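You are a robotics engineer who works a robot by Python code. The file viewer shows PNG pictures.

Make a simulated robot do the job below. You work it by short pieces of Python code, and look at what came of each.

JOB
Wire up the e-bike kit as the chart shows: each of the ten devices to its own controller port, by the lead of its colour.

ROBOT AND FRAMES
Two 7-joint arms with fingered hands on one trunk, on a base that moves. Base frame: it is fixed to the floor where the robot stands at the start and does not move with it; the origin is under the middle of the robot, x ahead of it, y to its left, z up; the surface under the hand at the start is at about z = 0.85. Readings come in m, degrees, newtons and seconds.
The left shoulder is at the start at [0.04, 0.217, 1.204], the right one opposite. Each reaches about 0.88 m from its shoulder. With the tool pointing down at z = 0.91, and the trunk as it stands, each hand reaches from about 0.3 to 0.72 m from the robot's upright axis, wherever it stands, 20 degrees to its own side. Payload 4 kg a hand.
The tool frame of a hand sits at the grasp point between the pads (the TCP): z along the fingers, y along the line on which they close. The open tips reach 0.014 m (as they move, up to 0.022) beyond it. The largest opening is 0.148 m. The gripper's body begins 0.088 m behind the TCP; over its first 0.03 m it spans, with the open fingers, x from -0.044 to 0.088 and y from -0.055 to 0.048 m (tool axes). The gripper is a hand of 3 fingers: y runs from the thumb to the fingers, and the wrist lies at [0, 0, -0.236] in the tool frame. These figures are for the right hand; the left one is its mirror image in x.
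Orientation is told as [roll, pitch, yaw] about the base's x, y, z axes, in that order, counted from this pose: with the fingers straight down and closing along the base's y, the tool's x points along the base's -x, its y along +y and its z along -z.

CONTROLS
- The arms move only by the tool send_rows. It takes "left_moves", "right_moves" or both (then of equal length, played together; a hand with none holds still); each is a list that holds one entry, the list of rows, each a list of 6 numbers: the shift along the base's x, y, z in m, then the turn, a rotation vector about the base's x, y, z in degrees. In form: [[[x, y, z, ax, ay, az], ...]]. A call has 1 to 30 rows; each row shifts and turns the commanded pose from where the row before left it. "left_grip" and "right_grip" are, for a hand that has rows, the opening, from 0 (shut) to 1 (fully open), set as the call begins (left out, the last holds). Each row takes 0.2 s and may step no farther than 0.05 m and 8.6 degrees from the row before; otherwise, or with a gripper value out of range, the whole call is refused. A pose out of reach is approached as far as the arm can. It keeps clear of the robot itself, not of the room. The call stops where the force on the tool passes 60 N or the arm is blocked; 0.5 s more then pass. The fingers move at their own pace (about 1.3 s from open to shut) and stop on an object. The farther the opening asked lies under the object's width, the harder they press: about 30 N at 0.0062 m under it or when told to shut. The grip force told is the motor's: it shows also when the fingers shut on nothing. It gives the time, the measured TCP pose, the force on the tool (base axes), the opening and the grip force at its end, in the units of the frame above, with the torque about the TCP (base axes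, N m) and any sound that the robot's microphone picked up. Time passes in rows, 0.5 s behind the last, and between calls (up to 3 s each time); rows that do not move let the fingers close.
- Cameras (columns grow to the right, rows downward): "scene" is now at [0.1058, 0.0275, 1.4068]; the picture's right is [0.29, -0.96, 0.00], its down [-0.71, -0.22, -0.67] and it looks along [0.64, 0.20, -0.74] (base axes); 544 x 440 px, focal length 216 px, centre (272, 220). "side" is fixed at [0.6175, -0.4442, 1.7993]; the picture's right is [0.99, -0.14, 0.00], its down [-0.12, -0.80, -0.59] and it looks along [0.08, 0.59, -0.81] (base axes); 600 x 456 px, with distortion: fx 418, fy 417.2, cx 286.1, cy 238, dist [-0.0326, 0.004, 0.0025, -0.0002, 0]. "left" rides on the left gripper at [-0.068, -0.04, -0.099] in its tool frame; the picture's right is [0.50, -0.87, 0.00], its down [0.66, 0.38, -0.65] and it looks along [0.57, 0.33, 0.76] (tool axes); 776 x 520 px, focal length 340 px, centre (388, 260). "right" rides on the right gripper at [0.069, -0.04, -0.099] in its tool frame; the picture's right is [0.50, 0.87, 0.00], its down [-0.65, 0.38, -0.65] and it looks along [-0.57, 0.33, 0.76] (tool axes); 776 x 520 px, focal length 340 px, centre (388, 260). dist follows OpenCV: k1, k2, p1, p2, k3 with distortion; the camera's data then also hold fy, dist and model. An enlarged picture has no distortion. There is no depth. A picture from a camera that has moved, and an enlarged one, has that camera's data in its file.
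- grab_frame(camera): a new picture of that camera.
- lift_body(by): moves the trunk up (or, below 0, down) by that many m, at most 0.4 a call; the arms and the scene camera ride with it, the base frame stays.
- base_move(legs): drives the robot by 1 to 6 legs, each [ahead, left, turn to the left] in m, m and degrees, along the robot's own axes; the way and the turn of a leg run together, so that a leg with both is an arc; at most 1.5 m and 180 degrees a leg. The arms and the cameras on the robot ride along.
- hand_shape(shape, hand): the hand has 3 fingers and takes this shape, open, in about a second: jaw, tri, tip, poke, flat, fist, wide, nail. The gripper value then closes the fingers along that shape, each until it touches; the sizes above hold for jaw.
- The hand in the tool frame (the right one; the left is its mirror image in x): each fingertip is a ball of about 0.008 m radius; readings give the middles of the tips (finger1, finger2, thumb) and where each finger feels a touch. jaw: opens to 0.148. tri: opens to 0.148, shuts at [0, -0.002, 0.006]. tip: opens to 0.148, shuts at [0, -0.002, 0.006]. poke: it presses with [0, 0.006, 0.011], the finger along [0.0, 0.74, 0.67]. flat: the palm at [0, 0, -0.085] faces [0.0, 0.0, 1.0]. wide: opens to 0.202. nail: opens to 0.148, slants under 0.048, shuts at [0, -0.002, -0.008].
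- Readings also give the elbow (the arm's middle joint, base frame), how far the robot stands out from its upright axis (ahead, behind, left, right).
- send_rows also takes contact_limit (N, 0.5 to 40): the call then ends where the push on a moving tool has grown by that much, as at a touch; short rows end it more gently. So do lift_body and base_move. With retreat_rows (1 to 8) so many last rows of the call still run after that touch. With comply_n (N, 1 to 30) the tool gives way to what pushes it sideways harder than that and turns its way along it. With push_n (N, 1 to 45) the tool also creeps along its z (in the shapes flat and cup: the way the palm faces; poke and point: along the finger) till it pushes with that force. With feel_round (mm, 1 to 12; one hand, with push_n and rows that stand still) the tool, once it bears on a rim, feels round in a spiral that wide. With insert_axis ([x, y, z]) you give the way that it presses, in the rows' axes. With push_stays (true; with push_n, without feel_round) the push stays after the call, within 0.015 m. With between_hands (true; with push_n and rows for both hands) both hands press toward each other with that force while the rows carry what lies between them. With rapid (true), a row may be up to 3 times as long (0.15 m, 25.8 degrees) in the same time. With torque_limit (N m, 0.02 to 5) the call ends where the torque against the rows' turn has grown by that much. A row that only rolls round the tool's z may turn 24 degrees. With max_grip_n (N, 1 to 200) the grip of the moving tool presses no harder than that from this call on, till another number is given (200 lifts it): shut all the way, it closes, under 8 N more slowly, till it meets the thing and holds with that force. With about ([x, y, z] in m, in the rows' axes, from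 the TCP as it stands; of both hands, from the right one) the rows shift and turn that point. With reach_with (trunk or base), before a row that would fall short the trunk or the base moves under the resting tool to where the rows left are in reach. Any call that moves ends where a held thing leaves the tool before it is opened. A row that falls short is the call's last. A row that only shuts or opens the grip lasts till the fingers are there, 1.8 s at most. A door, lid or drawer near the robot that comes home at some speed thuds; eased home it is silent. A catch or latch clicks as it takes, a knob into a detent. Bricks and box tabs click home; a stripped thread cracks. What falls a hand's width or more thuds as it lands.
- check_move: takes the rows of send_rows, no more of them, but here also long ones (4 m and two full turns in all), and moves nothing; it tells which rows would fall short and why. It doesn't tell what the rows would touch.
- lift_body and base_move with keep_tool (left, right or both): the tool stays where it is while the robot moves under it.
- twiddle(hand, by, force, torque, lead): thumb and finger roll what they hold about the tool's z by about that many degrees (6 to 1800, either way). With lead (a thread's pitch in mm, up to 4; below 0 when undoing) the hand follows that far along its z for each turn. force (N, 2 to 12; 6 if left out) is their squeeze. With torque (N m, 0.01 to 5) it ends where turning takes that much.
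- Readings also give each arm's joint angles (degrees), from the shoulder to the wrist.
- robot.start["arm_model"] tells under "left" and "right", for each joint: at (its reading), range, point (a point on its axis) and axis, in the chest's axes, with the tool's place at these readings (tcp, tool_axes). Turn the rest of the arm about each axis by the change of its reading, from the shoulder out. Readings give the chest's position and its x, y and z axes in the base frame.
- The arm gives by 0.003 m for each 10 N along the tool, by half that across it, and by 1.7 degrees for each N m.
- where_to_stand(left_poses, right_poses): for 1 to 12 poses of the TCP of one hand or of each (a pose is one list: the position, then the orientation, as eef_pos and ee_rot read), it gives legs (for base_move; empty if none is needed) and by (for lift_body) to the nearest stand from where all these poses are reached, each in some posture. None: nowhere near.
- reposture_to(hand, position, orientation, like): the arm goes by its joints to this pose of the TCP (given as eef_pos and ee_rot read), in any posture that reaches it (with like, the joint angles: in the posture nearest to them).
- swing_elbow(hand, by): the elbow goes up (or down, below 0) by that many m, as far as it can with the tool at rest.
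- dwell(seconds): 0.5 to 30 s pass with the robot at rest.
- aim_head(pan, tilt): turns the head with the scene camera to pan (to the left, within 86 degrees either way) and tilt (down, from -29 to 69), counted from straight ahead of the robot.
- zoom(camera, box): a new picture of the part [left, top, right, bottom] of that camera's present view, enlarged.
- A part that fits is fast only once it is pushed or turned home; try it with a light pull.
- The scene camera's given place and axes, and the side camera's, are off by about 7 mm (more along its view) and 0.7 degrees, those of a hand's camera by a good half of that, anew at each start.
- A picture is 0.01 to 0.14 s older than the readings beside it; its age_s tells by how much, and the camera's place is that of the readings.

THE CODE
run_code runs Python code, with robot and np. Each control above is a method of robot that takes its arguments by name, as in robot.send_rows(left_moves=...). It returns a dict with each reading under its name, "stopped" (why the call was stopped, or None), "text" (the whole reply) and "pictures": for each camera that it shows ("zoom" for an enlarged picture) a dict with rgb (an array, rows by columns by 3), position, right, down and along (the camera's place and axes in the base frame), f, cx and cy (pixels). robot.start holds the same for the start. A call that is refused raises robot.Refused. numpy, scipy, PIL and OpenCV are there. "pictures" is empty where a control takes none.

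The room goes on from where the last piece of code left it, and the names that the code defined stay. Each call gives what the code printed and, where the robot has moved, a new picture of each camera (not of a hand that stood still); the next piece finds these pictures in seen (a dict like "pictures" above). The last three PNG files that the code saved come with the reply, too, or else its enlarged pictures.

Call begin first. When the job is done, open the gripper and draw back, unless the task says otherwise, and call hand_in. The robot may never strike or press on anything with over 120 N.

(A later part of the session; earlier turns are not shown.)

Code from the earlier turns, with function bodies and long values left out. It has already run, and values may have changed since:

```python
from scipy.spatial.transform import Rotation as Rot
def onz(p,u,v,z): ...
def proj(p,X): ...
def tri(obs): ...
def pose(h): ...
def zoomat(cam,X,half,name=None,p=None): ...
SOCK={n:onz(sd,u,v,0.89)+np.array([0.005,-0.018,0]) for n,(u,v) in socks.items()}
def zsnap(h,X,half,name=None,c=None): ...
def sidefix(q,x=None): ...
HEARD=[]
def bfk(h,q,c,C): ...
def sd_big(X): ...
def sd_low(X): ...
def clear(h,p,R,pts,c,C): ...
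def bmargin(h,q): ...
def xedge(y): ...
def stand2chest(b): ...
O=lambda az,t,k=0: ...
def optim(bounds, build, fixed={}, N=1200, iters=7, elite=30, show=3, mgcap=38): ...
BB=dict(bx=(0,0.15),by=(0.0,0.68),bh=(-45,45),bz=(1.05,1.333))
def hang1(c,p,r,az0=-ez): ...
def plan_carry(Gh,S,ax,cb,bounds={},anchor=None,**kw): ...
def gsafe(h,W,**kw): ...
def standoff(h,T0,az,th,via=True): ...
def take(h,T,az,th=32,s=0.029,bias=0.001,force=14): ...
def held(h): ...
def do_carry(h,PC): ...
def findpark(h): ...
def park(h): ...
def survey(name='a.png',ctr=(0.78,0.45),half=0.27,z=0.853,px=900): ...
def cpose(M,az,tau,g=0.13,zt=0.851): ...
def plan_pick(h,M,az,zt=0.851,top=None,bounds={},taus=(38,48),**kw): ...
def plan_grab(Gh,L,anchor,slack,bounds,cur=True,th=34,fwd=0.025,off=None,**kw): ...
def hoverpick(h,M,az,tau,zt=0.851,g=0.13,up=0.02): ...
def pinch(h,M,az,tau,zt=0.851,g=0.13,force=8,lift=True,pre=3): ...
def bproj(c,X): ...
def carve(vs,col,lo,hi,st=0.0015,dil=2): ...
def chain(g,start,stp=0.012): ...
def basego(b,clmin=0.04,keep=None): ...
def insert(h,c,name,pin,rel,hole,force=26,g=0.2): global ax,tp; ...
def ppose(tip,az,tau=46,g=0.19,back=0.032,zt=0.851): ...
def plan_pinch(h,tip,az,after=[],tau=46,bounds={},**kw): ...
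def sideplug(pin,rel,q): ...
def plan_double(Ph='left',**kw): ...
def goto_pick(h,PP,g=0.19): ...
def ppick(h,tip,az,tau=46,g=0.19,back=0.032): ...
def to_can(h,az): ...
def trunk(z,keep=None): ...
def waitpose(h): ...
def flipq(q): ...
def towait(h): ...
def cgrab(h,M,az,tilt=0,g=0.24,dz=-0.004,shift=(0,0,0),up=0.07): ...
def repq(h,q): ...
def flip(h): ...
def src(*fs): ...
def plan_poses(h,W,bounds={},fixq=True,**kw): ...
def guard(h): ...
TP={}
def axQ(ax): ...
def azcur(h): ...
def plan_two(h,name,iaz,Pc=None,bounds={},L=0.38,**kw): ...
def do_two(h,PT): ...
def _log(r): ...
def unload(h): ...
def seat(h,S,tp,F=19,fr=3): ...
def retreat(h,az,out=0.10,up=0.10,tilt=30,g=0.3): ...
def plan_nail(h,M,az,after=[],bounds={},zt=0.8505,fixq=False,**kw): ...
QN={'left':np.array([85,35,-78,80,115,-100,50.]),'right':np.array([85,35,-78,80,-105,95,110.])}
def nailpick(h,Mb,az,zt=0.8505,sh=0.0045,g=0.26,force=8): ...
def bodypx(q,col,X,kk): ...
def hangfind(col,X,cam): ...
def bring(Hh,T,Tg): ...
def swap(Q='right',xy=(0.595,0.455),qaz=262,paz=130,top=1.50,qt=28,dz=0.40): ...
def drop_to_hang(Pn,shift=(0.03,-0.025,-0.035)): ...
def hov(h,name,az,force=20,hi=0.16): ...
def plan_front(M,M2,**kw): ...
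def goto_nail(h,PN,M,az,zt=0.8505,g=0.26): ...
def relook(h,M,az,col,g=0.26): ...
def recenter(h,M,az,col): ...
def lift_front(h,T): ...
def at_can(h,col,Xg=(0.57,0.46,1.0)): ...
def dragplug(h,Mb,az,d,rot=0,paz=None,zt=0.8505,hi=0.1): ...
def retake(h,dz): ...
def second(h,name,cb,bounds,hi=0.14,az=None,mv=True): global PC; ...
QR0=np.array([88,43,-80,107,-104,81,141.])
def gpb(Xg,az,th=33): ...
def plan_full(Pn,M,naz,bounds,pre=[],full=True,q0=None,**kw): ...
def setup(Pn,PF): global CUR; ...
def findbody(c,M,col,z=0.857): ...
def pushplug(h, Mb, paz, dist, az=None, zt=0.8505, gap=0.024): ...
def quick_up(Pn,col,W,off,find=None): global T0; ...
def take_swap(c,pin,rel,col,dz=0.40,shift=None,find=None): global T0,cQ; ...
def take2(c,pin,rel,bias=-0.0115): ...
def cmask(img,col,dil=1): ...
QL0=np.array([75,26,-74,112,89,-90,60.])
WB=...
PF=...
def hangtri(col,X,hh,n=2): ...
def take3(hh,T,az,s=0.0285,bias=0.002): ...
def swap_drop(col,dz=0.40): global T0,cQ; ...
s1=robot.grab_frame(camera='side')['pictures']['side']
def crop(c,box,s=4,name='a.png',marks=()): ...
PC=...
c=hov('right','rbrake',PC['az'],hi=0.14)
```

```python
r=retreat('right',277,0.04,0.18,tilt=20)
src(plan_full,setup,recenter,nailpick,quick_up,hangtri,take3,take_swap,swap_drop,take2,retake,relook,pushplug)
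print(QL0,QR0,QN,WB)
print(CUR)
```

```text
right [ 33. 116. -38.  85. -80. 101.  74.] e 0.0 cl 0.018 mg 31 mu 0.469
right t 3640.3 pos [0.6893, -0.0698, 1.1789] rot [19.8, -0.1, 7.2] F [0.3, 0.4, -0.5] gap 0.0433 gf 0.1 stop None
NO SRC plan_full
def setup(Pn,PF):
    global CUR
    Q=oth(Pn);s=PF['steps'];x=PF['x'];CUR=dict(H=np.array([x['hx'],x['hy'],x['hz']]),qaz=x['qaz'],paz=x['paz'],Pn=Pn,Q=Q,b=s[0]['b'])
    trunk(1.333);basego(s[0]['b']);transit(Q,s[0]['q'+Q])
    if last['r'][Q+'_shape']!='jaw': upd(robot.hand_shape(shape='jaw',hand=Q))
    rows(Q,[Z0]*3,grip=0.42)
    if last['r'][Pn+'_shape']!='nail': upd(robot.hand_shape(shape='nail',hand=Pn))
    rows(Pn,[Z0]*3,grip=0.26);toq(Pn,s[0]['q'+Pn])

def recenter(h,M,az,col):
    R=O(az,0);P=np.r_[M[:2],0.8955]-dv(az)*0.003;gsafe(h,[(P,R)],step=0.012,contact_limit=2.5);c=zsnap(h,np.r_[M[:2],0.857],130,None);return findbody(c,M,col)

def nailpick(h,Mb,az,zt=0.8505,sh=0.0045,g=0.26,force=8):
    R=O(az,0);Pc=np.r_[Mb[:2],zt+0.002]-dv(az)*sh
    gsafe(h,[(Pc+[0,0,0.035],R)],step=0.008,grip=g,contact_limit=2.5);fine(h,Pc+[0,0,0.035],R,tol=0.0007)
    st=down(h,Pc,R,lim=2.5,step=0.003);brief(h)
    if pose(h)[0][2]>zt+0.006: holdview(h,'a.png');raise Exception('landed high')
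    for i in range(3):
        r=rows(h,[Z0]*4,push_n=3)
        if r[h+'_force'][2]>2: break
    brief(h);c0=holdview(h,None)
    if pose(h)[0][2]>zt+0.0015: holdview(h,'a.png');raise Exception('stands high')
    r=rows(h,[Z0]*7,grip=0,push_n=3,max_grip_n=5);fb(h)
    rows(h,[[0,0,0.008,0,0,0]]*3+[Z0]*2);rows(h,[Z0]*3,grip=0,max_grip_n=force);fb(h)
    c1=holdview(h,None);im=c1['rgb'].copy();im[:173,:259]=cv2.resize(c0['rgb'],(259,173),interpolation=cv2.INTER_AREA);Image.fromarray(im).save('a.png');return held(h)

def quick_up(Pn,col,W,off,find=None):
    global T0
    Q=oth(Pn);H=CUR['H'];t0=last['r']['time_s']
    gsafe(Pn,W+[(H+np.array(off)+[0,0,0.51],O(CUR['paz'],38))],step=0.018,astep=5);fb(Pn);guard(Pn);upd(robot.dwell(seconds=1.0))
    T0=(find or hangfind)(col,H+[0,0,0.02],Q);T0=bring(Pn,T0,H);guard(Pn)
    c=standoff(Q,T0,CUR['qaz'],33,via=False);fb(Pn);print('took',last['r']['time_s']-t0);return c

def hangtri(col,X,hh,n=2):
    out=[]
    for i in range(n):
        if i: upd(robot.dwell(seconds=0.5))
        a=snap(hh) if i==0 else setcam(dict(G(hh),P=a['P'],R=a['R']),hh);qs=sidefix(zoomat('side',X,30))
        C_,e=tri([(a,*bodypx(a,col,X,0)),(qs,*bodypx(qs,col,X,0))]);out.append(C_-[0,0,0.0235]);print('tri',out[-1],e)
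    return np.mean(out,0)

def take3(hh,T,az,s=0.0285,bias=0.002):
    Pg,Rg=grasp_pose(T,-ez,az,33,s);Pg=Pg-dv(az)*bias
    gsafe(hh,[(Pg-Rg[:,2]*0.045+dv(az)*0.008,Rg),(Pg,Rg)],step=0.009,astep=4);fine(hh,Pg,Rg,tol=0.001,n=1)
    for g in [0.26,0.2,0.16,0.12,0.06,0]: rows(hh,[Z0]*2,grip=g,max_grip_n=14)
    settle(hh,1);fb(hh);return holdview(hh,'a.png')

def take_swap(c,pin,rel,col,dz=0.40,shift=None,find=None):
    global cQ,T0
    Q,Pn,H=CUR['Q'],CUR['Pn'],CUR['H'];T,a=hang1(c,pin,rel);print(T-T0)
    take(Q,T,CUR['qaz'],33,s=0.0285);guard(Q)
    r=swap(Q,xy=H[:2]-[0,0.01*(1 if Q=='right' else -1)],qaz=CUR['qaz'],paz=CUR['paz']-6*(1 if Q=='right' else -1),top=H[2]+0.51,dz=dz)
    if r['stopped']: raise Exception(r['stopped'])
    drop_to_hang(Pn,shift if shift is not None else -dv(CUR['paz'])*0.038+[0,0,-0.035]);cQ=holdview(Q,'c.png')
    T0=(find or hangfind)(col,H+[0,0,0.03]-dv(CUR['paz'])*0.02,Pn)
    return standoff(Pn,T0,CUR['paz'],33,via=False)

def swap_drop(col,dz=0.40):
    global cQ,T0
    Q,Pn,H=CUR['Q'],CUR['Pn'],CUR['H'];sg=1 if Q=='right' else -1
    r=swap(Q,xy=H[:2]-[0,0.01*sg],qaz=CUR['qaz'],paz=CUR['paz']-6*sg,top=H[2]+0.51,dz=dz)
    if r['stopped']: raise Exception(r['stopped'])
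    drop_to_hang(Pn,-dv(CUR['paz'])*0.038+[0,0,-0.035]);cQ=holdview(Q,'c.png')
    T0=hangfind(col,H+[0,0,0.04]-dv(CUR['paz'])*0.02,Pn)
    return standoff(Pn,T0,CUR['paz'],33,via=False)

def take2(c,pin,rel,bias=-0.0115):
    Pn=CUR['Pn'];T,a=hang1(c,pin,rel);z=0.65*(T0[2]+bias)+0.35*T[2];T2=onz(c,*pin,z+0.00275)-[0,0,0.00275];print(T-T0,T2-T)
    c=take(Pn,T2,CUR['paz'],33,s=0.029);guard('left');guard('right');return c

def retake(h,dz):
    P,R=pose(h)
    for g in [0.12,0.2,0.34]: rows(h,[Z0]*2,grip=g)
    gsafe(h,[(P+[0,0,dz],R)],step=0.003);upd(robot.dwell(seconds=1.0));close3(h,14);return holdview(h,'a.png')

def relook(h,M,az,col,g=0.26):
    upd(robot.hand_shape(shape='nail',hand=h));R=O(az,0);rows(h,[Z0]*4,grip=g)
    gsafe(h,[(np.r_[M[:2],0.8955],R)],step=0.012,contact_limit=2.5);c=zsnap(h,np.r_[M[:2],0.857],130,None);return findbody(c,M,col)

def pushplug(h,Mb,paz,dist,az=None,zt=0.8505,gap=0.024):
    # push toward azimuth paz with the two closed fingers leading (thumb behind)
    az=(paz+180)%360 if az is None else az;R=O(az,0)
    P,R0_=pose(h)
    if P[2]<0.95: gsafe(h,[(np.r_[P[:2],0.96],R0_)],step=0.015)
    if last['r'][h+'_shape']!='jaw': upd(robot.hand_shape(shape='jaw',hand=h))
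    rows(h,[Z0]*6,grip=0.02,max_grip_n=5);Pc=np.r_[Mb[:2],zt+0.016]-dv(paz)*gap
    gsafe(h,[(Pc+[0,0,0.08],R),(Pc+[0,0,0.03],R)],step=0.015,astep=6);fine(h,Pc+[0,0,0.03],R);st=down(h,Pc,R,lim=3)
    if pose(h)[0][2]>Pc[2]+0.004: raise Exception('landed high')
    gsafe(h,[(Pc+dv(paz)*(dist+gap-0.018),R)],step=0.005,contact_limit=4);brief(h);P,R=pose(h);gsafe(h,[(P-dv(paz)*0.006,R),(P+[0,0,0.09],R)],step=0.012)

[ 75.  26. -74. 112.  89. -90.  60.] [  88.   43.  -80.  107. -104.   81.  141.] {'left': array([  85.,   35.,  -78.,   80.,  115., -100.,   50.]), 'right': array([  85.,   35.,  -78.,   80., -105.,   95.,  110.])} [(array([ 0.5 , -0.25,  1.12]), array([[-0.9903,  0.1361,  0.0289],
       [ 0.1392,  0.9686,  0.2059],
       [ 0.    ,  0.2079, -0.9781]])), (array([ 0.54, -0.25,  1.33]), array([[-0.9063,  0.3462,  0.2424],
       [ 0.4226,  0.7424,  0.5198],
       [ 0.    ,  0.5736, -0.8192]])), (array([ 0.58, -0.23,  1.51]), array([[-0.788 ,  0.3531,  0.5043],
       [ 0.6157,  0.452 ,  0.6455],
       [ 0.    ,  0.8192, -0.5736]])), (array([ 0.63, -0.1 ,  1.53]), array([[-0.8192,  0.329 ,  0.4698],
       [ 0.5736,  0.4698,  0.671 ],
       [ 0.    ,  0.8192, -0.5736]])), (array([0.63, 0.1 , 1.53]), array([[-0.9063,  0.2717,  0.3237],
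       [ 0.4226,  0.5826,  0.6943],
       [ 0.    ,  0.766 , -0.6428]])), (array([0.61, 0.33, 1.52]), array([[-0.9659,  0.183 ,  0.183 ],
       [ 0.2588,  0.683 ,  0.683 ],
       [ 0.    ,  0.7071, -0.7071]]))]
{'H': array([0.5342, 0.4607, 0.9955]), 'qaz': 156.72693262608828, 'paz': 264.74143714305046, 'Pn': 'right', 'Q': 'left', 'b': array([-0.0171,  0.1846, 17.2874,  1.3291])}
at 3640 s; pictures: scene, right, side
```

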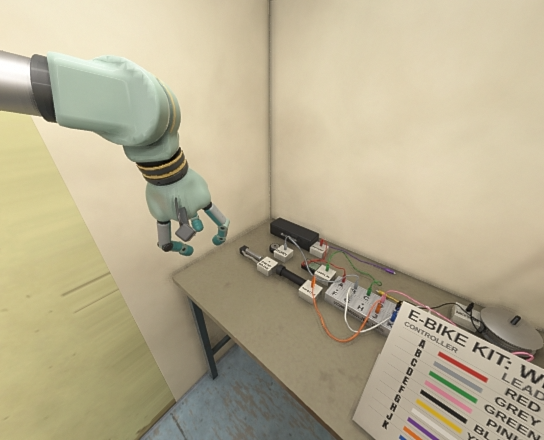

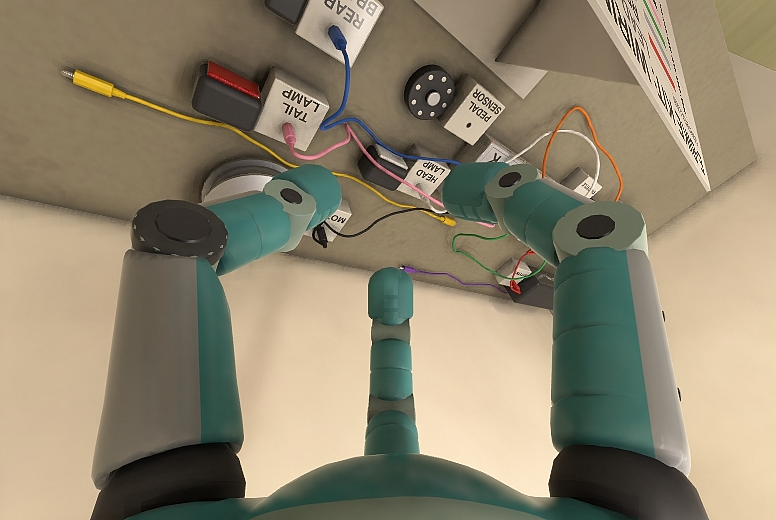

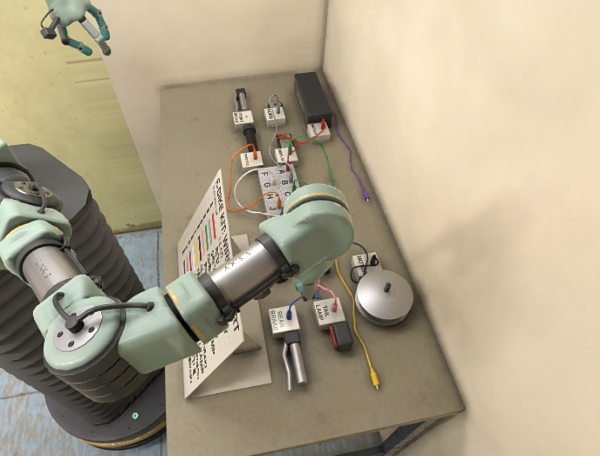

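```python
import inspect,dis
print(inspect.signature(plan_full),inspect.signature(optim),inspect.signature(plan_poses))
print(PF['x'])
for s in PF['steps']: print({k:(np.round(v[0],3) if isinstance(v,tuple) else np.round(v,2)) for k,v in s.items()})
print(BB)
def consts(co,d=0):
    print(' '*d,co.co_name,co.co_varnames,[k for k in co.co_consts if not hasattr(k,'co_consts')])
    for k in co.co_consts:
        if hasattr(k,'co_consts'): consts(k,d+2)
consts(plan_full.__code__)
q=zoomat('side',np.array([0.85,0.2,0.86]),60,'a.png')
q=zoomat('right',np.array([0.85,0.2,0.86]),80,'b.png')
```

```text
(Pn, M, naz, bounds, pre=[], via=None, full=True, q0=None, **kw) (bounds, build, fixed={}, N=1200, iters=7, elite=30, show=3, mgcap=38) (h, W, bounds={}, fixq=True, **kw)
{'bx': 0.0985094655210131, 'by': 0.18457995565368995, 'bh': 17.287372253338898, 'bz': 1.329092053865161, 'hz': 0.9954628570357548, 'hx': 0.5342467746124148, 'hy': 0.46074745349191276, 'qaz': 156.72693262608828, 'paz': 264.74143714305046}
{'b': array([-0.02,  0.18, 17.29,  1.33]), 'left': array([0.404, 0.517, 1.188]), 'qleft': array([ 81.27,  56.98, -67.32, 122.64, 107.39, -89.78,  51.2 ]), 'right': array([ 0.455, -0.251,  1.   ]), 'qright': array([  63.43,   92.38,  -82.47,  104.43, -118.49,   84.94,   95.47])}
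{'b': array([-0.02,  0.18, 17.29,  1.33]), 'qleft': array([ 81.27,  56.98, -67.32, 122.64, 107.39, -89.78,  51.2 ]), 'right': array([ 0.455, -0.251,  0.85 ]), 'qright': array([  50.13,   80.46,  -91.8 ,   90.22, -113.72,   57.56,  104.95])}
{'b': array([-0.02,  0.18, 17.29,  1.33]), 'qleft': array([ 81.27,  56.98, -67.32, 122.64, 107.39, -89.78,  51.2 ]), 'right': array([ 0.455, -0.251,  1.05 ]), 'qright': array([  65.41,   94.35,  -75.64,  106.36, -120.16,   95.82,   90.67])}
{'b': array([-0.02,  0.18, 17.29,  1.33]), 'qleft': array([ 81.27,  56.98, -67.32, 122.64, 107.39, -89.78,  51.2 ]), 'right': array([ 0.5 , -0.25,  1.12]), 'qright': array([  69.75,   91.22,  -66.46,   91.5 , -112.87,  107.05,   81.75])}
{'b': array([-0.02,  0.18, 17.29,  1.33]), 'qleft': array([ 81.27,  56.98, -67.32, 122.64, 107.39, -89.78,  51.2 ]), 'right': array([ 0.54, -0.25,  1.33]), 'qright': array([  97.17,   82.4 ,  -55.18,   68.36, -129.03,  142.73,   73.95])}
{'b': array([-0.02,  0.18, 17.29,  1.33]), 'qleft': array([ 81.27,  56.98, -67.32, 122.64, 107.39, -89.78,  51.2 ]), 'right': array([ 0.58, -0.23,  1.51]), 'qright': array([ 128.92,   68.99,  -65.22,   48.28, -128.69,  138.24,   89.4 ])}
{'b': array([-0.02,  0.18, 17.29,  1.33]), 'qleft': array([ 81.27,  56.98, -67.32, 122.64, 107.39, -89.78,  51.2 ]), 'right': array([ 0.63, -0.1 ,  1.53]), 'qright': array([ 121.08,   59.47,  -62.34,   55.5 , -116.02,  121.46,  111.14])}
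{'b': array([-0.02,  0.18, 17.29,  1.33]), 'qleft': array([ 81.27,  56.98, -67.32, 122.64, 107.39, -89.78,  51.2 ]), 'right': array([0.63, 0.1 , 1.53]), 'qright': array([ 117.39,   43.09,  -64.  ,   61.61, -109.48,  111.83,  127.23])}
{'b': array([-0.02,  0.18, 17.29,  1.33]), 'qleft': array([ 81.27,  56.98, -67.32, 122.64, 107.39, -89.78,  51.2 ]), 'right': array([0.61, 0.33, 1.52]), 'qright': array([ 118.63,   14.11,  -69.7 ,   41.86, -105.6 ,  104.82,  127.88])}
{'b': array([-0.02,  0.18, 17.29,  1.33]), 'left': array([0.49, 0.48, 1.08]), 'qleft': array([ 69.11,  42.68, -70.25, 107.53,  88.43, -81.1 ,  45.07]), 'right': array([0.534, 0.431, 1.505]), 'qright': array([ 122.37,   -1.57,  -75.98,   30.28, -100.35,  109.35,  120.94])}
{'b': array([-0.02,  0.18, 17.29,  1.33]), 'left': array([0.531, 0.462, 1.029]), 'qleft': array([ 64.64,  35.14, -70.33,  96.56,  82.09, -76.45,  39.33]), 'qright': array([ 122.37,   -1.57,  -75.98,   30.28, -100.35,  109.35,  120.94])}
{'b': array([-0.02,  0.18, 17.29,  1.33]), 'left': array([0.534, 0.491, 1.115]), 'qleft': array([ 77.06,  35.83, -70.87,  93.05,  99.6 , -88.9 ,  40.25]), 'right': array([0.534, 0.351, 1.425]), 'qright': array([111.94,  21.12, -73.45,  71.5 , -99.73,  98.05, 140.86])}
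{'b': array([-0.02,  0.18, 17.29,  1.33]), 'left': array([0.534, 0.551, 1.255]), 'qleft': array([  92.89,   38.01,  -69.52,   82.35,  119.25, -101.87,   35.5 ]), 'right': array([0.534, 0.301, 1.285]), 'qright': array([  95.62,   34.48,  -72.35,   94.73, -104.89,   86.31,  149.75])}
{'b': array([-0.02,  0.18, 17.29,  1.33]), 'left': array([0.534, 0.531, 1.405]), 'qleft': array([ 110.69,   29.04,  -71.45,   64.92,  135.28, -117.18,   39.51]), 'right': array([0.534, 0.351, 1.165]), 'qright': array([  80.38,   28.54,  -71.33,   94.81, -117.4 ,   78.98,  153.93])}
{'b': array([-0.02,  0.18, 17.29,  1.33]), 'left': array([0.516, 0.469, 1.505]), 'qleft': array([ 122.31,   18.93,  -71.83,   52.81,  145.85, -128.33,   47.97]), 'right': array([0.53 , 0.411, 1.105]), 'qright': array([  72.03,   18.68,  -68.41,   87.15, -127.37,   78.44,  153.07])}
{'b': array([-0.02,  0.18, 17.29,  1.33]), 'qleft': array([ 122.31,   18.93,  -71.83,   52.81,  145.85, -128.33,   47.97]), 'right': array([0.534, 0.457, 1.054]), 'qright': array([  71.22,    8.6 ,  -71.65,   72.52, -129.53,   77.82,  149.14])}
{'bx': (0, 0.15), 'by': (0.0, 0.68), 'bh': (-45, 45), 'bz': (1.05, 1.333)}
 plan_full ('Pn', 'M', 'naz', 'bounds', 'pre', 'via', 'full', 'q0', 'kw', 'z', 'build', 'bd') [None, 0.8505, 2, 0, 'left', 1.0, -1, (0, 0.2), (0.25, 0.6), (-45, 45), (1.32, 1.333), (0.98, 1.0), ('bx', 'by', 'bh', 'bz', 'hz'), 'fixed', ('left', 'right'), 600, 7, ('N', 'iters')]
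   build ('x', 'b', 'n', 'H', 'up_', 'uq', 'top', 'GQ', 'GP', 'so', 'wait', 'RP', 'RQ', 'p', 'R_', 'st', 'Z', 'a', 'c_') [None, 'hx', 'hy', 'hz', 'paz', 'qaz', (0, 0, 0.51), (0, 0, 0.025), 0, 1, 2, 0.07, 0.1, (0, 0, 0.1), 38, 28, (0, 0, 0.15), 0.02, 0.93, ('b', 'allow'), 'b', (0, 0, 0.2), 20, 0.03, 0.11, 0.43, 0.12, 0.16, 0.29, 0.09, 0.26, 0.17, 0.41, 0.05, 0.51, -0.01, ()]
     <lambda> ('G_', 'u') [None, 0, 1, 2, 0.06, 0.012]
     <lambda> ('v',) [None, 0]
at 3640 s; pictures: a.png, b.png
```

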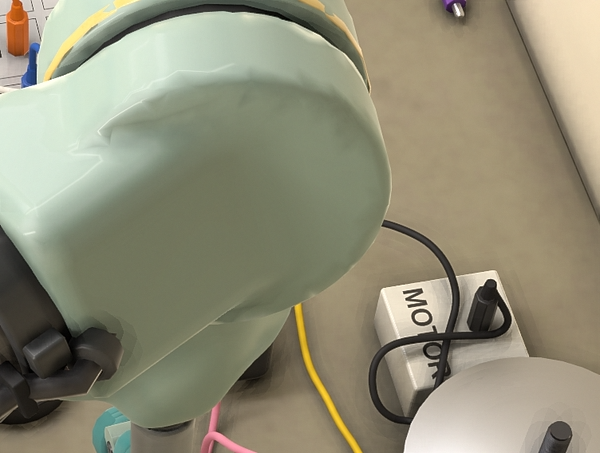

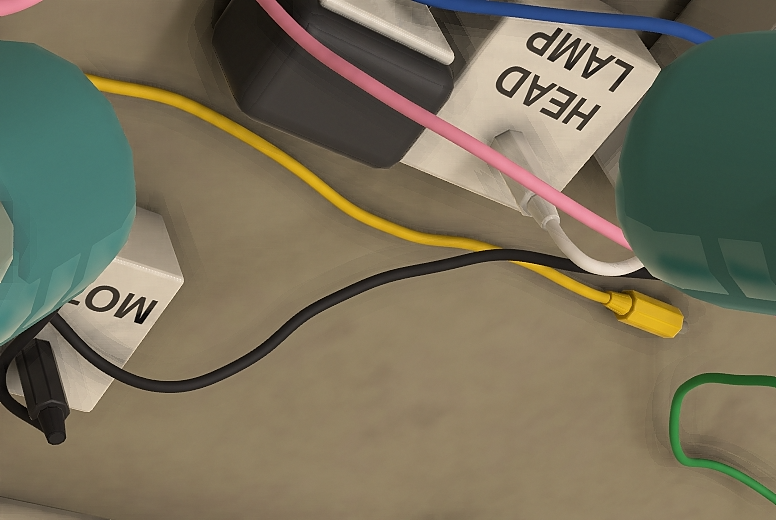

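```python
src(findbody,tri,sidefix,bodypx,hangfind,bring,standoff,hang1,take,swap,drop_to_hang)
cz=zsnap('right',np.array([0.85,0.2,0.86]),80,None)
sd=sidefix(dict(s1))
print(onz(cz,520,256,0.853),onz(sd,331,235,0.853))
# black points in the hand view against the black line in the side view
for uv in [(600,268),(520,256),(400,272),(300,320),(220,378)]:
    print(uv,[ (z,np.round(proj(sd,onz(cz,*uv,z))*2).tolist()) for z in (0.855,0.875,0.895,0.915,0.935)])
c=zsnap('right',np.array([0.855,-0.19,0.857]),80,'a.png');print(findbody(c,np.array([0.855,-0.19]),'yellow'))
```

```text
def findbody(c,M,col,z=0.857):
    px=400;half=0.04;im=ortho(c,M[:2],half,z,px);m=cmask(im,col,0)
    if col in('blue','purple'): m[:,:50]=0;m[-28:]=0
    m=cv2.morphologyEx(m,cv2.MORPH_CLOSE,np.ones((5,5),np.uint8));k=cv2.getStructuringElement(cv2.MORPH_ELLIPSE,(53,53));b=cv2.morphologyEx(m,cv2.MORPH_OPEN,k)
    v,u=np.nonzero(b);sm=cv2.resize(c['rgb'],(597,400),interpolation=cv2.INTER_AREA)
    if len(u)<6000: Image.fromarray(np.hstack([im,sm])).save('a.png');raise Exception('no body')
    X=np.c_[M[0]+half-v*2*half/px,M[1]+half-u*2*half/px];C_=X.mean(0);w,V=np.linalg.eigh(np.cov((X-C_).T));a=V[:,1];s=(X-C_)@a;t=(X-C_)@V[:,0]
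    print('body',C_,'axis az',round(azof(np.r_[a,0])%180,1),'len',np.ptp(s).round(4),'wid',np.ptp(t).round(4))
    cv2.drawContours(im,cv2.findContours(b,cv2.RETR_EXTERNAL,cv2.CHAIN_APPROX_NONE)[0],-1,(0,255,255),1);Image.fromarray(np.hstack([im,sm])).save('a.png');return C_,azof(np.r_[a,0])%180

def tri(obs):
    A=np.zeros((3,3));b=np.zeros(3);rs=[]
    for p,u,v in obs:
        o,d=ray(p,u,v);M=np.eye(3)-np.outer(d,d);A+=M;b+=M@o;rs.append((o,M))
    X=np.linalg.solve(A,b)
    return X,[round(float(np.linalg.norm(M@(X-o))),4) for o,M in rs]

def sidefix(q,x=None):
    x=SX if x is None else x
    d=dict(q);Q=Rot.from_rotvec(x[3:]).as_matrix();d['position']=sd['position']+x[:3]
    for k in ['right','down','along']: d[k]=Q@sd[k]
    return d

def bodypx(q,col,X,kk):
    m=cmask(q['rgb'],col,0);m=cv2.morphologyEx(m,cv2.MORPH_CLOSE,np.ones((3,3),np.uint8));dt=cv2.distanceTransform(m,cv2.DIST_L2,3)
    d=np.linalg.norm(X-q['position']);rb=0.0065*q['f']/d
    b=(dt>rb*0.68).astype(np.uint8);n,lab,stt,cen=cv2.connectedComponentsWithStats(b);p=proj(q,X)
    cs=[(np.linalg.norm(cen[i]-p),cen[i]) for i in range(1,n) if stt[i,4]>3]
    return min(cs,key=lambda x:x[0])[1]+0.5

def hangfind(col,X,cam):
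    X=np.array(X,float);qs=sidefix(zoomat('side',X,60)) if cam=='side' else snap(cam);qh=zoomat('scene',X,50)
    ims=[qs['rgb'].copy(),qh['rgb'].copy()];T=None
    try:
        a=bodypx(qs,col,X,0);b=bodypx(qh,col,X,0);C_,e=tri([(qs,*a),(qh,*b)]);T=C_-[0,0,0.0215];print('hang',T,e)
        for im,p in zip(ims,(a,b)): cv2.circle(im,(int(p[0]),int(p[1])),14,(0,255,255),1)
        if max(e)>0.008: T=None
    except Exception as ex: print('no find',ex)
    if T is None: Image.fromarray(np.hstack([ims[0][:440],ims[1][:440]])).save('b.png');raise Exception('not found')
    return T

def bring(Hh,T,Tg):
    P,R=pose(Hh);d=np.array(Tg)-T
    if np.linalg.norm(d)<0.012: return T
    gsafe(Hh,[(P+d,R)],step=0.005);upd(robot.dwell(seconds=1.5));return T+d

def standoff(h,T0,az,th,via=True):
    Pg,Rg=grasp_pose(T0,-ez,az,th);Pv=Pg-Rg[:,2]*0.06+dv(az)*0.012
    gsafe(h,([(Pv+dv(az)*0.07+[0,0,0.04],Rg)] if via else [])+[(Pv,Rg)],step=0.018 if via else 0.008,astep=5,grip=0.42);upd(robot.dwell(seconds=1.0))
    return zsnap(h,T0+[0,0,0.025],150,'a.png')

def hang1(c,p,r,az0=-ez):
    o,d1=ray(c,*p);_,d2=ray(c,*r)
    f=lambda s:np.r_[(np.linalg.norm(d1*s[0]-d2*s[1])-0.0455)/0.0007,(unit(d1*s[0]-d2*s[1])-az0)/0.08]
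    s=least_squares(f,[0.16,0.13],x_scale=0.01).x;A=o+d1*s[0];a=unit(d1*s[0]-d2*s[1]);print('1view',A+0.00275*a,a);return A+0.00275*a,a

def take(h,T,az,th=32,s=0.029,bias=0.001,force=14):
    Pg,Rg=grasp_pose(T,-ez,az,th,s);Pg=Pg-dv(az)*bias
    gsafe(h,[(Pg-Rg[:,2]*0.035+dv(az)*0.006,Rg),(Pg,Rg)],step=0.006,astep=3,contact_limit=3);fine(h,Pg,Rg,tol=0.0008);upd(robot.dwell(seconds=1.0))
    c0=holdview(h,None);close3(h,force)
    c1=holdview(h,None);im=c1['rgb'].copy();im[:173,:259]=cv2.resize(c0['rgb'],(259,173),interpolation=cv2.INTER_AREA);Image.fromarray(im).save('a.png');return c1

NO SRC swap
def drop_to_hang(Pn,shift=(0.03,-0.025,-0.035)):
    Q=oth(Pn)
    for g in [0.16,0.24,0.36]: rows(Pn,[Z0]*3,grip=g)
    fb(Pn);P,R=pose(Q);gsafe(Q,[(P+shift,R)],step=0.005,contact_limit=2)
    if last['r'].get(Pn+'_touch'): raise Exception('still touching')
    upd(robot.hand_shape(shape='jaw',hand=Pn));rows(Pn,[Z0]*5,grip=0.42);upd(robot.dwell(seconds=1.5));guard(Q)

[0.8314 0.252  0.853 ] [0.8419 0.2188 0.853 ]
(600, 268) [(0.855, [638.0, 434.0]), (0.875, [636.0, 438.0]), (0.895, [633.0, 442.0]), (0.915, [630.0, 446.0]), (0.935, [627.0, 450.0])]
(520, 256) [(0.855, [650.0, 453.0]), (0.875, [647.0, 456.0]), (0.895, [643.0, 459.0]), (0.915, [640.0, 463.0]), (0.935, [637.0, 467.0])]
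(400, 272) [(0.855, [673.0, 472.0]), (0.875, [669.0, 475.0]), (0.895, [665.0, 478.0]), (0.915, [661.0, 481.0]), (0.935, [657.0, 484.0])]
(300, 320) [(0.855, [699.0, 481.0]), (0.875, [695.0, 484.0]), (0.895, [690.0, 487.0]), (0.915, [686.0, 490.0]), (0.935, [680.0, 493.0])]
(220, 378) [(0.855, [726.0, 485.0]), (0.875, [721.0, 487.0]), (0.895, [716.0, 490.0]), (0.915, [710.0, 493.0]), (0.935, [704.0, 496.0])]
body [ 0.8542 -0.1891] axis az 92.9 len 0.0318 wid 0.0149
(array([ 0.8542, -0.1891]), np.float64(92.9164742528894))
at 3640 s; pictures: a.png
```

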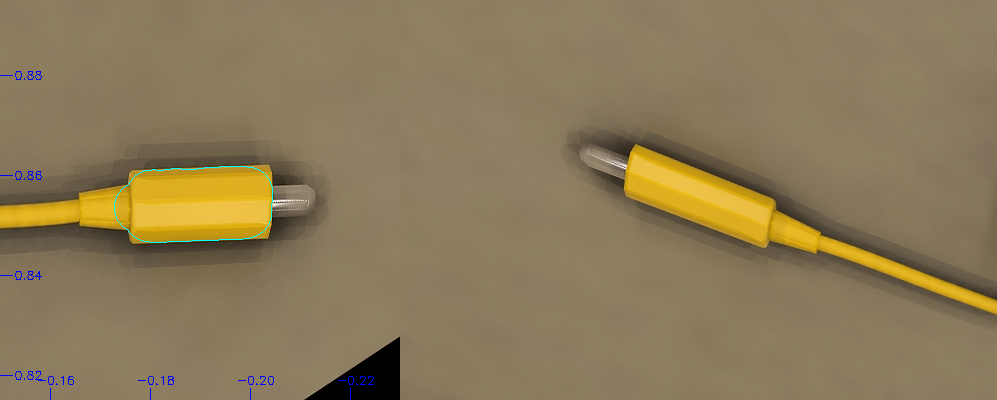

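```python
MY=np.array([0.8542,-0.190])
WY=[(np.array([0.845,-0.17,1.18]),O(350,12)),(np.array([0.83,-0.12,1.36]),O(335,28)),(np.array([0.79,-0.04,1.52]),O(318,44)),(np.array([0.72,0.15,1.53]),O(302,42)),(np.array([0.63,0.34,1.52]),O(292,40))]
PF=plan_full('right',MY,362,dict(hx=(0.5,0.62),hy=(0.4,0.55),qaz=(160,215),paz=(265,310),bh=(30,62),by=(0.03,0.25),hz=(0.99,1.0)),via=WY,q0={'left':QL0,'right':QR0})
for s in PF['steps']: print({k:(np.round(v[0],3) if isinstance(v,tuple) else np.round(v,2 if k=='b' else 0)) for k,v in s.items()})
```

```text
score -236.1 mg -9 cl 0.023 mu 0.120 err 0.1538 b [ 0.073  0.032 33.479  1.333] {'bx': 0.01, 'by': 0.03, 'bh': 33.48, 'bz': 1.33, 'hz': 0.99, 'hx': 0.57, 'hy': 0.51, 'qaz': 172.69, 'paz': 306.82}
   left [ 79.  53. -66. 105. 108. -88.  36.] [ 120.    5.  -44.   16.  114. -134.   25.]
   right [  84.   55. -105.   39. -105.   90.  -12.] [ 82. -21. -95.   3. -78.  89.  69.]
{'b': array([ 0.07,  0.03, 33.48,  1.33]), 'left': array([0.432, 0.529, 1.183]), 'qleft': array([ 79.,  53., -66., 105., 108., -88.,  36.]), 'right': array([ 0.854, -0.19 ,  1.   ]), 'qright': array([  84.,   55., -105.,   39., -105.,   90.,  -12.])}
{'b': array([ 0.07,  0.03, 33.48,  1.33]), 'qleft': array([ 79.,  53., -66., 105., 108., -88.,  36.]), 'right': array([ 0.854, -0.19 ,  0.85 ]), 'qright': array([ 63.,  42., -96.,  13., -91.,  74., -21.])}
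{'b': array([ 0.07,  0.03, 33.48,  1.33]), 'qleft': array([ 79.,  53., -66., 105., 108., -88.,  36.]), 'right': array([ 0.854, -0.19 ,  1.05 ]), 'qright': array([  90.,   55., -106.,   37., -107.,   97.,  -17.])}
{'b': array([ 0.07,  0.03, 33.48,  1.33]), 'qleft': array([ 79.,  53., -66., 105., 108., -88.,  36.]), 'right': array([ 0.845, -0.17 ,  1.18 ]), 'qright': array([ 102.,   42., -119.,   11., -113.,  131.,  -36.])}
{'b': array([ 0.07,  0.03, 33.48,  1.33]), 'qleft': array([ 79.,  53., -66., 105., 108., -88.,  36.]), 'right': array([ 0.83, -0.12,  1.36]), 'qright': array([ 121.,   36., -146.,   12., -114.,  163.,  -50.])}
{'b': array([ 0.07,  0.03, 33.48,  1.33]), 'qleft': array([ 79.,  53., -66., 105., 108., -88.,  36.]), 'right': array([ 0.79, -0.04,  1.52]), 'qright': array([ 137.,   37., -146.,   27., -100.,  163.,  -13.])}
{'b': array([ 0.07,  0.03, 33.48,  1.33]), 'qleft': array([ 79.,  53., -66., 105., 108., -88.,  36.]), 'right': array([0.72, 0.15, 1.53]), 'qright': array([ 127.,   21., -124.,   10.,  -84.,  157.,   35.])}
{'b': array([ 0.07,  0.03, 33.48,  1.33]), 'qleft': array([ 79.,  53., -66., 105., 108., -88.,  36.]), 'right': array([0.63, 0.34, 1.52]), 'qright': array([ 124.,    2., -106.,    9.,  -76.,  126.,   80.])}
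{'b': array([ 0.07,  0.03, 33.48,  1.33]), 'left': array([0.525, 0.517, 1.075]), 'qleft': array([ 69.,  38., -67.,  88.,  92., -78.,  27.]), 'right': array([0.572, 0.481, 1.501]), 'qright': array([123.,   1., -94.,  31., -65.,  99.,  98.])}
{'b': array([ 0.07,  0.03, 33.48,  1.33]), 'left': array([0.569, 0.511, 1.025]), 'qleft': array([ 66.,  29., -66.,  75.,  87., -73.,  20.]), 'qright': array([123.,   1., -94.,  31., -65.,  99.,  98.])}
{'b': array([ 0.07,  0.03, 33.48,  1.33]), 'left': array([0.572, 0.541, 1.111]), 'qleft': array([ 77.,  27., -66.,  68., 100., -88.,  21.]), 'right': array([0.572, 0.401, 1.421]), 'qright': array([ 116.,   -3., -101.,   14.,  -76.,  121.,   74.])}
{'b': array([ 0.07,  0.03, 33.48,  1.33]), 'left': array([0.572, 0.601, 1.251]), 'qleft': array([  92.,   23.,  -62.,   45.,  113., -104.,   12.]), 'right': array([0.572, 0.351, 1.281]), 'qright': array([105.,  21., -94.,  65., -74.,  87., 103.])}
{'b': array([ 0.07,  0.03, 33.48,  1.33]), 'left': array([0.572, 0.581, 1.401]), 'qleft': array([ 113.,    6.,  -56.,    8.,  113., -116.,    3.]), 'right': array([0.572, 0.401, 1.161]), 'qright': array([ 93.,  14., -94.,  57., -77.,  78., 101.])}
{'b': array([ 0.07,  0.03, 33.48,  1.33]), 'left': array([0.552, 0.514, 1.501]), 'qleft': array([ 120.,    5.,  -44.,   16.,  114., -134.,   25.]), 'right': array([0.602, 0.471, 1.101]), 'qright': array([ 86.,  -5., -93.,  19., -77.,  86.,  79.])}
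{'b': array([ 0.07,  0.03, 33.48,  1.33]), 'qleft': array([ 120.,    5.,  -44.,   16.,  114., -134.,   25.]), 'right': array([0.574, 0.508, 1.05 ]), 'qright': array([ 82., -21., -95.,   3., -78.,  89.,  69.])}
at 3640 s; pictures: none, as the robot has not moved
```

```python
WY=[(np.array([0.845,-0.17,1.15]),O(310,15)),(np.array([0.835,-0.10,1.33]),O(262,40)),(np.array([0.815,0.0,1.50]),O(250,56)),(np.array([0.74,0.18,1.53]),O(256,54)),(np.array([0.63,0.34,1.52]),O(268,44))]
PF=plan_full('right',MY,362,dict(hx=(0.5,0.62),hy=(0.36,0.55),qaz=(160,215),paz=(262,300),bh=(20,62),by=(0.0,0.25),hz=(0.99,1.0)),via=WY,q0={'left':QL0,'right':QR0})
for s in PF['steps']: print({k:(np.round(v[0],3) if isinstance(v,tuple) else np.round(v,2 if k=='b' else 0)) for k,v in s.items()})
```

```text
score -116.6 mg 23 cl 0.037 mu 0.099 err 0.0977 b [ 0.088  0.    46.41   1.328] {'bx': 0.0, 'by': 0.0, 'bh': 46.41, 'bz': 1.33, 'hz': 0.99, 'hx': 0.53, 'hy': 0.44, 'qaz': 186.99, 'paz': 295.29}
   left [ 86.  38. -73. 121. 101. -95.  71.] [ 121.    1.  -63.   37.  134. -129.   50.]
   right [  84.   78. -103.   60. -108.   87.    1.] [  75.   24.  -79.   77. -113.   71.  141.]
{'b': array([ 0.09,  0.  , 46.41,  1.33]), 'left': array([0.388, 0.421, 1.187]), 'qleft': array([ 86.,  38., -73., 121., 101., -95.,  71.]), 'right': array([ 0.854, -0.19 ,  1.   ]), 'qright': array([  84.,   78., -103.,   60., -108.,   87.,    1.])}
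{'b': array([ 0.09,  0.  , 46.41,  1.33]), 'qleft': array([ 86.,  38., -73., 121., 101., -95.,  71.]), 'right': array([ 0.854, -0.19 ,  0.85 ]), 'qright': array([ 58.,  63., -98.,  36., -86.,  68.,  -7.])}
{'b': array([ 0.09,  0.  , 46.41,  1.33]), 'qleft': array([ 86.,  38., -73., 121., 101., -95.,  71.]), 'right': array([ 0.854, -0.19 ,  1.05 ]), 'qright': array([  90.,   80.,  -99.,   62., -116.,   98.,   -3.])}
{'b': array([ 0.09,  0.  , 46.41,  1.33]), 'qleft': array([ 86.,  38., -73., 121., 101., -95.,  71.]), 'right': array([ 0.845, -0.17 ,  1.15 ]), 'qright': array([ 103.,   75.,  -99.,   46., -121.,  126.,   25.])}
{'b': array([ 0.09,  0.  , 46.41,  1.33]), 'qleft': array([ 86.,  38., -73., 121., 101., -95.,  71.]), 'right': array([ 0.835, -0.1  ,  1.33 ]), 'qright': array([ 115.,   82.,  -80.,   63., -112.,  121.,   92.])}
{'b': array([ 0.09,  0.  , 46.41,  1.33]), 'qleft': array([ 86.,  38., -73., 121., 101., -95.,  71.]), 'right': array([0.815, 0.   , 1.5  ]), 'qright': array([ 124.,   72.,  -70.,   70., -112.,  110.,  127.])}
{'b': array([ 0.09,  0.  , 46.41,  1.33]), 'qleft': array([ 86.,  38., -73., 121., 101., -95.,  71.]), 'right': array([0.74, 0.18, 1.53]), 'qright': array([ 120.,   54.,  -68.,   75., -112.,  102.,  147.])}
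{'b': array([ 0.09,  0.  , 46.41,  1.33]), 'qleft': array([ 86.,  38., -73., 121., 101., -95.,  71.]), 'right': array([0.63, 0.34, 1.52]), 'qright': array([ 121.,   31.,  -73.,   63., -110.,  105.,  147.])}
{'b': array([ 0.09,  0.  , 46.41,  1.33]), 'left': array([0.481, 0.433, 1.078]), 'qleft': array([ 72.,  26., -74., 101.,  83., -86.,  58.]), 'right': array([0.529, 0.409, 1.504]), 'qright': array([122.,  14., -79.,  43., -97., 112., 116.])}
{'b': array([ 0.09,  0.  , 46.41,  1.33]), 'left': array([0.526, 0.438, 1.028]), 'qleft': array([ 67.,  19., -73.,  88.,  77., -80.,  50.]), 'qright': array([122.,  14., -79.,  43., -97., 112., 116.])}
{'b': array([ 0.09,  0.  , 46.41,  1.33]), 'left': array([0.529, 0.469, 1.114]), 'qleft': array([ 79.,  17., -72.,  80.,  94., -90.,  48.]), 'right': array([0.529, 0.329, 1.424]), 'qright': array([113.,  35., -74.,  82., -95., 101., 137.])}
{'b': array([ 0.09,  0.  , 46.41,  1.33]), 'left': array([0.529, 0.529, 1.254]), 'qleft': array([  93.,   15.,  -68.,   63.,  110., -101.,   38.]), 'right': array([0.529, 0.279, 1.284]), 'qright': array([ 97.,  49., -72., 107., -99.,  86., 147.])}
{'b': array([ 0.09,  0.  , 46.41,  1.33]), 'left': array([0.529, 0.509, 1.404]), 'qleft': array([ 110.,    6.,  -65.,   42.,  123., -116.,   38.]), 'right': array([0.529, 0.329, 1.164]), 'qright': array([  82.,   43.,  -75.,  105., -108.,   75.,  149.])}
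{'b': array([ 0.09,  0.  , 46.41,  1.33]), 'left': array([0.509, 0.436, 1.504]), 'qleft': array([ 121.,    1.,  -63.,   37.,  134., -129.,   50.]), 'right': array([0.55 , 0.393, 1.104]), 'qright': array([  77.,   34.,  -76.,   88., -109.,   71.,  141.])}
{'b': array([ 0.09,  0.  , 46.41,  1.33]), 'qleft': array([ 121.,    1.,  -63.,   37.,  134., -129.,   50.]), 'right': array([0.53 , 0.436, 1.053]), 'qright': array([  75.,   24.,  -79.,   77., -113.,   71.,  141.])}
at 3640 s; pictures: none, as the robot has not moved
```

```python
def errs(PF):
    for s in PF['steps']:
        c_,C_=stand2chest(s['b'][None]);o=[]
        for a in ['left','right']:
            if a in s:
                p,R,pts,_=bfk(a,s['q'+a][None],c_,C_);o.append((a,np.linalg.norm(p[0]-s[a][0]).round(4),np.degrees(Rot.from_matrix(R[0]@s[a][1].T).magnitude()).round(1),clear(a,p,R,pts,c_,C_)[0].round(3),bmargin(a,s['q'+a][None])[0].round(0)))
        print(o)
errs(PF)
print([xedge(np.array([y])) for y in (0,0.1,0.2,0.3,0.5)])
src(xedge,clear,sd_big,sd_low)
```

```text
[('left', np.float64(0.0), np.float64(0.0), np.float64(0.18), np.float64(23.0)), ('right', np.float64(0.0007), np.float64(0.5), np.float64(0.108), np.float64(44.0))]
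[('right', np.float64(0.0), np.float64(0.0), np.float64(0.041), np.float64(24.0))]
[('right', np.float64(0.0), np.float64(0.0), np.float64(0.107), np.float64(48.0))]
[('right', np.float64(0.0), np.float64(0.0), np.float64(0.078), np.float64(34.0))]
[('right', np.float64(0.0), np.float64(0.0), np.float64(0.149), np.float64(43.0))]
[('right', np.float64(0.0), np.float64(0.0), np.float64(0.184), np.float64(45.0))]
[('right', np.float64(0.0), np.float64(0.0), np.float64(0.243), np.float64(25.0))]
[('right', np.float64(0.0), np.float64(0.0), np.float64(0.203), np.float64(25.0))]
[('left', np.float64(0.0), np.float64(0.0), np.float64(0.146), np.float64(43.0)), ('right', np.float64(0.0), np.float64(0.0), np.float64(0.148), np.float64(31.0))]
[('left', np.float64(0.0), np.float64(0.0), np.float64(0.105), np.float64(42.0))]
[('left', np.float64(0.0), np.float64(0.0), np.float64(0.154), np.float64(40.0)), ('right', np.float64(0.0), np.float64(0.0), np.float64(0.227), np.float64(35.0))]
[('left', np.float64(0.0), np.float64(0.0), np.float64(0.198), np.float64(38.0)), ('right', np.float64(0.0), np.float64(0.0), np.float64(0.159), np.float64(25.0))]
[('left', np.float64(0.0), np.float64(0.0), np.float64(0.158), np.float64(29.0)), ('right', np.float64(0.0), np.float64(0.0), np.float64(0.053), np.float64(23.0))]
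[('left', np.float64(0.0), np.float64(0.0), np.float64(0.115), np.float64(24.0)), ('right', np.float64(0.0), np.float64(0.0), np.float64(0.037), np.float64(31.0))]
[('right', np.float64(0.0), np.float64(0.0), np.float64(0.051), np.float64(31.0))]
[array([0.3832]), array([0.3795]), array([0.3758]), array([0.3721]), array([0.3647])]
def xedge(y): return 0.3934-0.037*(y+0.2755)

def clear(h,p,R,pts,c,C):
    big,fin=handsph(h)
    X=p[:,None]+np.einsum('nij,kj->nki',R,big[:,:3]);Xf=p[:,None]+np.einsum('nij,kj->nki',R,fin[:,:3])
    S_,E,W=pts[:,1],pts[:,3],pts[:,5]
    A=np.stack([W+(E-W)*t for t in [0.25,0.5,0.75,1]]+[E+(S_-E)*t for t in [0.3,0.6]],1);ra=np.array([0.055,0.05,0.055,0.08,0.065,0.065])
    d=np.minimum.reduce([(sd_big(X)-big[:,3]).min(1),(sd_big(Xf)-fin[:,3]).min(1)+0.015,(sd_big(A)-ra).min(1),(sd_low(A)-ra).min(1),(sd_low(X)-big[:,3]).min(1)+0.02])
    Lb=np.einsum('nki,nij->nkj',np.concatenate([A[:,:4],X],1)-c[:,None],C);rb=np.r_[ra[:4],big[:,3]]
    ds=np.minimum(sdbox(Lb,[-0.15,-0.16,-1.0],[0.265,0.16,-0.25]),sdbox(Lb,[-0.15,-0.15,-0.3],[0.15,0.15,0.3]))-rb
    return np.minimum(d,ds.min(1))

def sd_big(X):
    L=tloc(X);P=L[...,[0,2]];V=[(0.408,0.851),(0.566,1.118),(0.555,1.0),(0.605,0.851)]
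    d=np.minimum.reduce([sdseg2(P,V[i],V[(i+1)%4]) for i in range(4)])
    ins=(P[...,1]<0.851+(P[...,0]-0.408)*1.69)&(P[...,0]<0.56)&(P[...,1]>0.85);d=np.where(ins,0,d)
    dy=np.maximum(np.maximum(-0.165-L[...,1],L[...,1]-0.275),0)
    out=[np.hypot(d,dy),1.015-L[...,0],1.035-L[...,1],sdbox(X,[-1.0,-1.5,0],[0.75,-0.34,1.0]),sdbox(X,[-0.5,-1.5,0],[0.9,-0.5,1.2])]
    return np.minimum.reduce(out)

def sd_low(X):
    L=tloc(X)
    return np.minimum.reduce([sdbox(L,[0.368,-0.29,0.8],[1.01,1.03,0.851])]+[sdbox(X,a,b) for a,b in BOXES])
at 3640 s; pictures: none, as the robot has not moved
```

```python
PF=plan_full('right',MY,362,dict(hx=(0.5,0.6),hy=(0.44,0.52),qaz=(175,210),paz=(275,305),bh=(42,60),by=(0.04,0.15),hz=(0.99,1.0)),via=WY,q0={'left':PF['steps'][0]['qleft'],'right':PF['steps'][0]['qright']})
errs(PF)
for s in PF['steps']: print({k:(np.round(v[0],3) if isinstance(v,tuple) else np.round(v,2 if k=='b' else 0)) for k,v in s.items()})
```

```text
score 17.0 mg 21 cl 0.053 mu 0.106 err 0.0080 b [ 0.086  0.055 51.395  1.323] {'bx': 0.0, 'by': 0.05, 'bh': 51.39, 'bz': 1.32, 'hz': 1.0, 'hx': 0.5, 'hy': 0.47, 'qaz': 182.89, 'paz': 303.49}
   left [ 88.  36. -74. 122. 104. -93.  65.] [ 123.   -2.  -62.   40.  140. -129.   49.]
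   right [  78.   89.  -98.   58. -105.   87.   -9.] [  75.   34.  -78.   89. -112.   73.  139.]
[('left', np.float64(0.0), np.float64(0.0), np.float64(0.17), np.float64(22.0)), ('right', np.float64(0.0), np.float64(0.0), np.float64(0.107), np.float64(46.0))]
[('right', np.float64(0.0), np.float64(0.0), np.float64(0.036), np.float64(22.0))]
[('right', np.float64(0.0), np.float64(0.0), np.float64(0.107), np.float64(48.0))]
[('right', np.float64(0.0), np.float64(0.0), np.float64(0.078), np.float64(25.0))]
[('right', np.float64(0.0), np.float64(0.0), np.float64(0.149), np.float64(21.0))]
[('right', np.float64(0.0), np.float64(0.0), np.float64(0.184), np.float64(35.0))]
[('right', np.float64(0.0), np.float64(0.0), np.float64(0.222), np.float64(32.0))]
[('right', np.float64(0.0), np.float64(0.0), np.float64(0.245), np.float64(25.0))]
[('left', np.float64(0.0), np.float64(0.0), np.float64(0.153), np.float64(40.0)), ('right', np.float64(0.0), np.float64(0.0), np.float64(0.175), np.float64(43.0))]
[('left', np.float64(0.0), np.float64(0.0), np.float64(0.131), np.float64(39.0))]
[('left', np.float64(0.0), np.float64(0.0), np.float64(0.187), np.float64(37.0)), ('right', np.float64(0.0), np.float64(0.0), np.float64(0.219), np.float64(38.0))]
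[('left', np.float64(0.0), np.float64(0.0), np.float64(0.192), np.float64(36.0)), ('right', np.float64(0.0), np.float64(0.0), np.float64(0.168), np.float64(29.0))]
[('left', np.float64(0.0), np.float64(0.0), np.float64(0.15), np.float64(27.0)), ('right', np.float64(0.0), np.float64(0.0), np.float64(0.075), np.float64(27.0))]
[('left', np.float64(0.0), np.float64(0.0), np.float64(0.106), np.float64(21.0)), ('right', np.float64(0.0), np.float64(0.0), np.float64(0.053), np.float64(36.0))]
[('right', np.float64(0.0), np.float64(0.0), np.float64(0.056), np.float64(33.0))]
{'b': array([ 0.09,  0.05, 51.39,  1.32]), 'left': array([0.359, 0.462, 1.192]), 'qleft': array([ 88.,  36., -74., 122., 104., -93.,  65.]), 'right': array([ 0.854, -0.19 ,  1.   ]), 'qright': array([  78.,   89.,  -98.,   58., -105.,   87.,   -9.])}
{'b': array([ 0.09,  0.05, 51.39,  1.32]), 'qleft': array([ 88.,  36., -74., 122., 104., -93.,  65.]), 'right': array([ 0.854, -0.19 ,  0.85 ]), 'qright': array([  52.,   72., -103.,   34.,  -69.,   64.,  -18.])}
{'b': array([ 0.09,  0.05, 51.39,  1.32]), 'qleft': array([ 88.,  36., -74., 122., 104., -93.,  65.]), 'right': array([ 0.854, -0.19 ,  1.05 ]), 'qright': array([  82.,   91.,  -90.,   60., -116.,   99.,  -12.])}
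{'b': array([ 0.09,  0.05, 51.39,  1.32]), 'qleft': array([ 88.,  36., -74., 122., 104., -93.,  65.]), 'right': array([ 0.845, -0.17 ,  1.15 ]), 'qright': array([ 100.,   84.,  -87.,   40., -139.,  137.,    8.])}
{'b': array([ 0.09,  0.05, 51.39,  1.32]), 'qleft': array([ 88.,  36., -74., 122., 104., -93.,  65.]), 'right': array([ 0.835, -0.1  ,  1.33 ]), 'qright': array([ 119.,   89.,  -71.,   56., -136.,  143.,   71.])}
{'b': array([ 0.09,  0.05, 51.39,  1.32]), 'qleft': array([ 88.,  36., -74., 122., 104., -93.,  65.]), 'right': array([0.815, 0.   , 1.5  ]), 'qright': array([ 130.,   79.,  -64.,   66., -129.,  129.,  112.])}
{'b': array([ 0.09,  0.05, 51.39,  1.32]), 'qleft': array([ 88.,  36., -74., 122., 104., -93.,  65.]), 'right': array([0.74, 0.18, 1.53]), 'qright': array([ 122.,   65.,  -62.,   79., -119.,  116.,  140.])}
{'b': array([ 0.09,  0.05, 51.39,  1.32]), 'qleft': array([ 88.,  36., -74., 122., 104., -93.,  65.]), 'right': array([0.63, 0.34, 1.52]), 'qright': array([ 121.,   44.,  -67.,   76., -117.,  115.,  147.])}
{'b': array([ 0.09,  0.05, 51.39,  1.32]), 'left': array([0.452, 0.467, 1.084]), 'qleft': array([ 74.,  23., -76., 104.,  86., -86.,  56.]), 'right': array([0.5  , 0.439, 1.51 ]), 'qright': array([122.,  23., -74.,  55., -99., 117., 116.])}
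{'b': array([ 0.09,  0.05, 51.39,  1.32]), 'left': array([0.497, 0.469, 1.034]), 'qleft': array([ 69.,  16., -76.,  92.,  79., -80.,  48.]), 'qright': array([122.,  23., -74.,  55., -99., 117., 116.])}
{'b': array([ 0.09,  0.05, 51.39,  1.32]), 'left': array([0.5  , 0.499, 1.12 ]), 'qleft': array([ 81.,  14., -74.,  84.,  97., -90.,  46.]), 'right': array([0.5  , 0.359, 1.43 ]), 'qright': array([113.,  42., -69.,  89., -95., 107., 134.])}
{'b': array([ 0.09,  0.05, 51.39,  1.32]), 'left': array([0.5  , 0.559, 1.26 ]), 'qleft': array([  95.,   13.,  -70.,   67.,  115., -101.,   37.]), 'right': array([0.5  , 0.309, 1.29 ]), 'qright': array([ 96.,  57., -67., 114., -95.,  91., 143.])}
{'b': array([ 0.09,  0.05, 51.39,  1.32]), 'left': array([0.5  , 0.539, 1.41 ]), 'qleft': array([ 111.,    4.,  -66.,   46.,  129., -116.,   37.]), 'right': array([0.5  , 0.359, 1.17 ]), 'qright': array([  81.,   52.,  -72.,  113., -104.,   77.,  145.])}
{'b': array([ 0.09,  0.05, 51.39,  1.32]), 'left': array([0.48 , 0.468, 1.51 ]), 'qleft': array([ 123.,   -2.,  -62.,   40.,  140., -129.,   49.]), 'right': array([0.528, 0.427, 1.11 ]), 'qright': array([  76.,   43.,  -74.,   96., -105.,   73.,  136.])}
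{'b': array([ 0.09,  0.05, 51.39,  1.32]), 'qleft': array([ 123.,   -2.,  -62.,   40.,  140., -129.,   49.]), 'right': array([0.502, 0.466, 1.059]), 'qright': array([  75.,   34.,  -78.,   89., -112.,   73.,  139.])}
at 3640 s; pictures: none, as the robot has not moved
```

```python
P,R=pose('right');gsafe('right',[(P+[0.03,0.02,0.08],O(285,28))],step=0.015)
setup('right',PF)
gsafe('right',[(np.r_[MY,1.0],O(362,0))])
Mb,aa=recenter('right',MY,362,'yellow')
```

```text
right [ 10. 116. -14.  63. -80. 122.  50.] e 0.0 cl 0.149 mg 31 mu 0.454
trunk [0.0707, 0.1741, 1.3323] None
base path tr 0.137 99
base [ 0.0871  0.0517 51.1     1.3335] None
transit score 0.085 [[88.0, 36.0, -74.0, 122.0, 104.0, -93.0, 65.0]]
transit score 0.08 [[74.0, 91.0, -77.0, 61.0, -122.0, 106.0, -15.0]]
right [  43.   88.  -61.   58. -108.   89.   -8.] e 0.0 cl 0.107 mg 46 mu 0.437
right [ 36.  78. -66.  46. -96.  73.  -9.] e 0.0 cl 0.066 mg 34 mu 0.424
body [ 0.8549 -0.1876] axis az 93.3 len 0.0302 wid 0.0134
at 3665 s; pictures: scene, right, left, side, a.png
```

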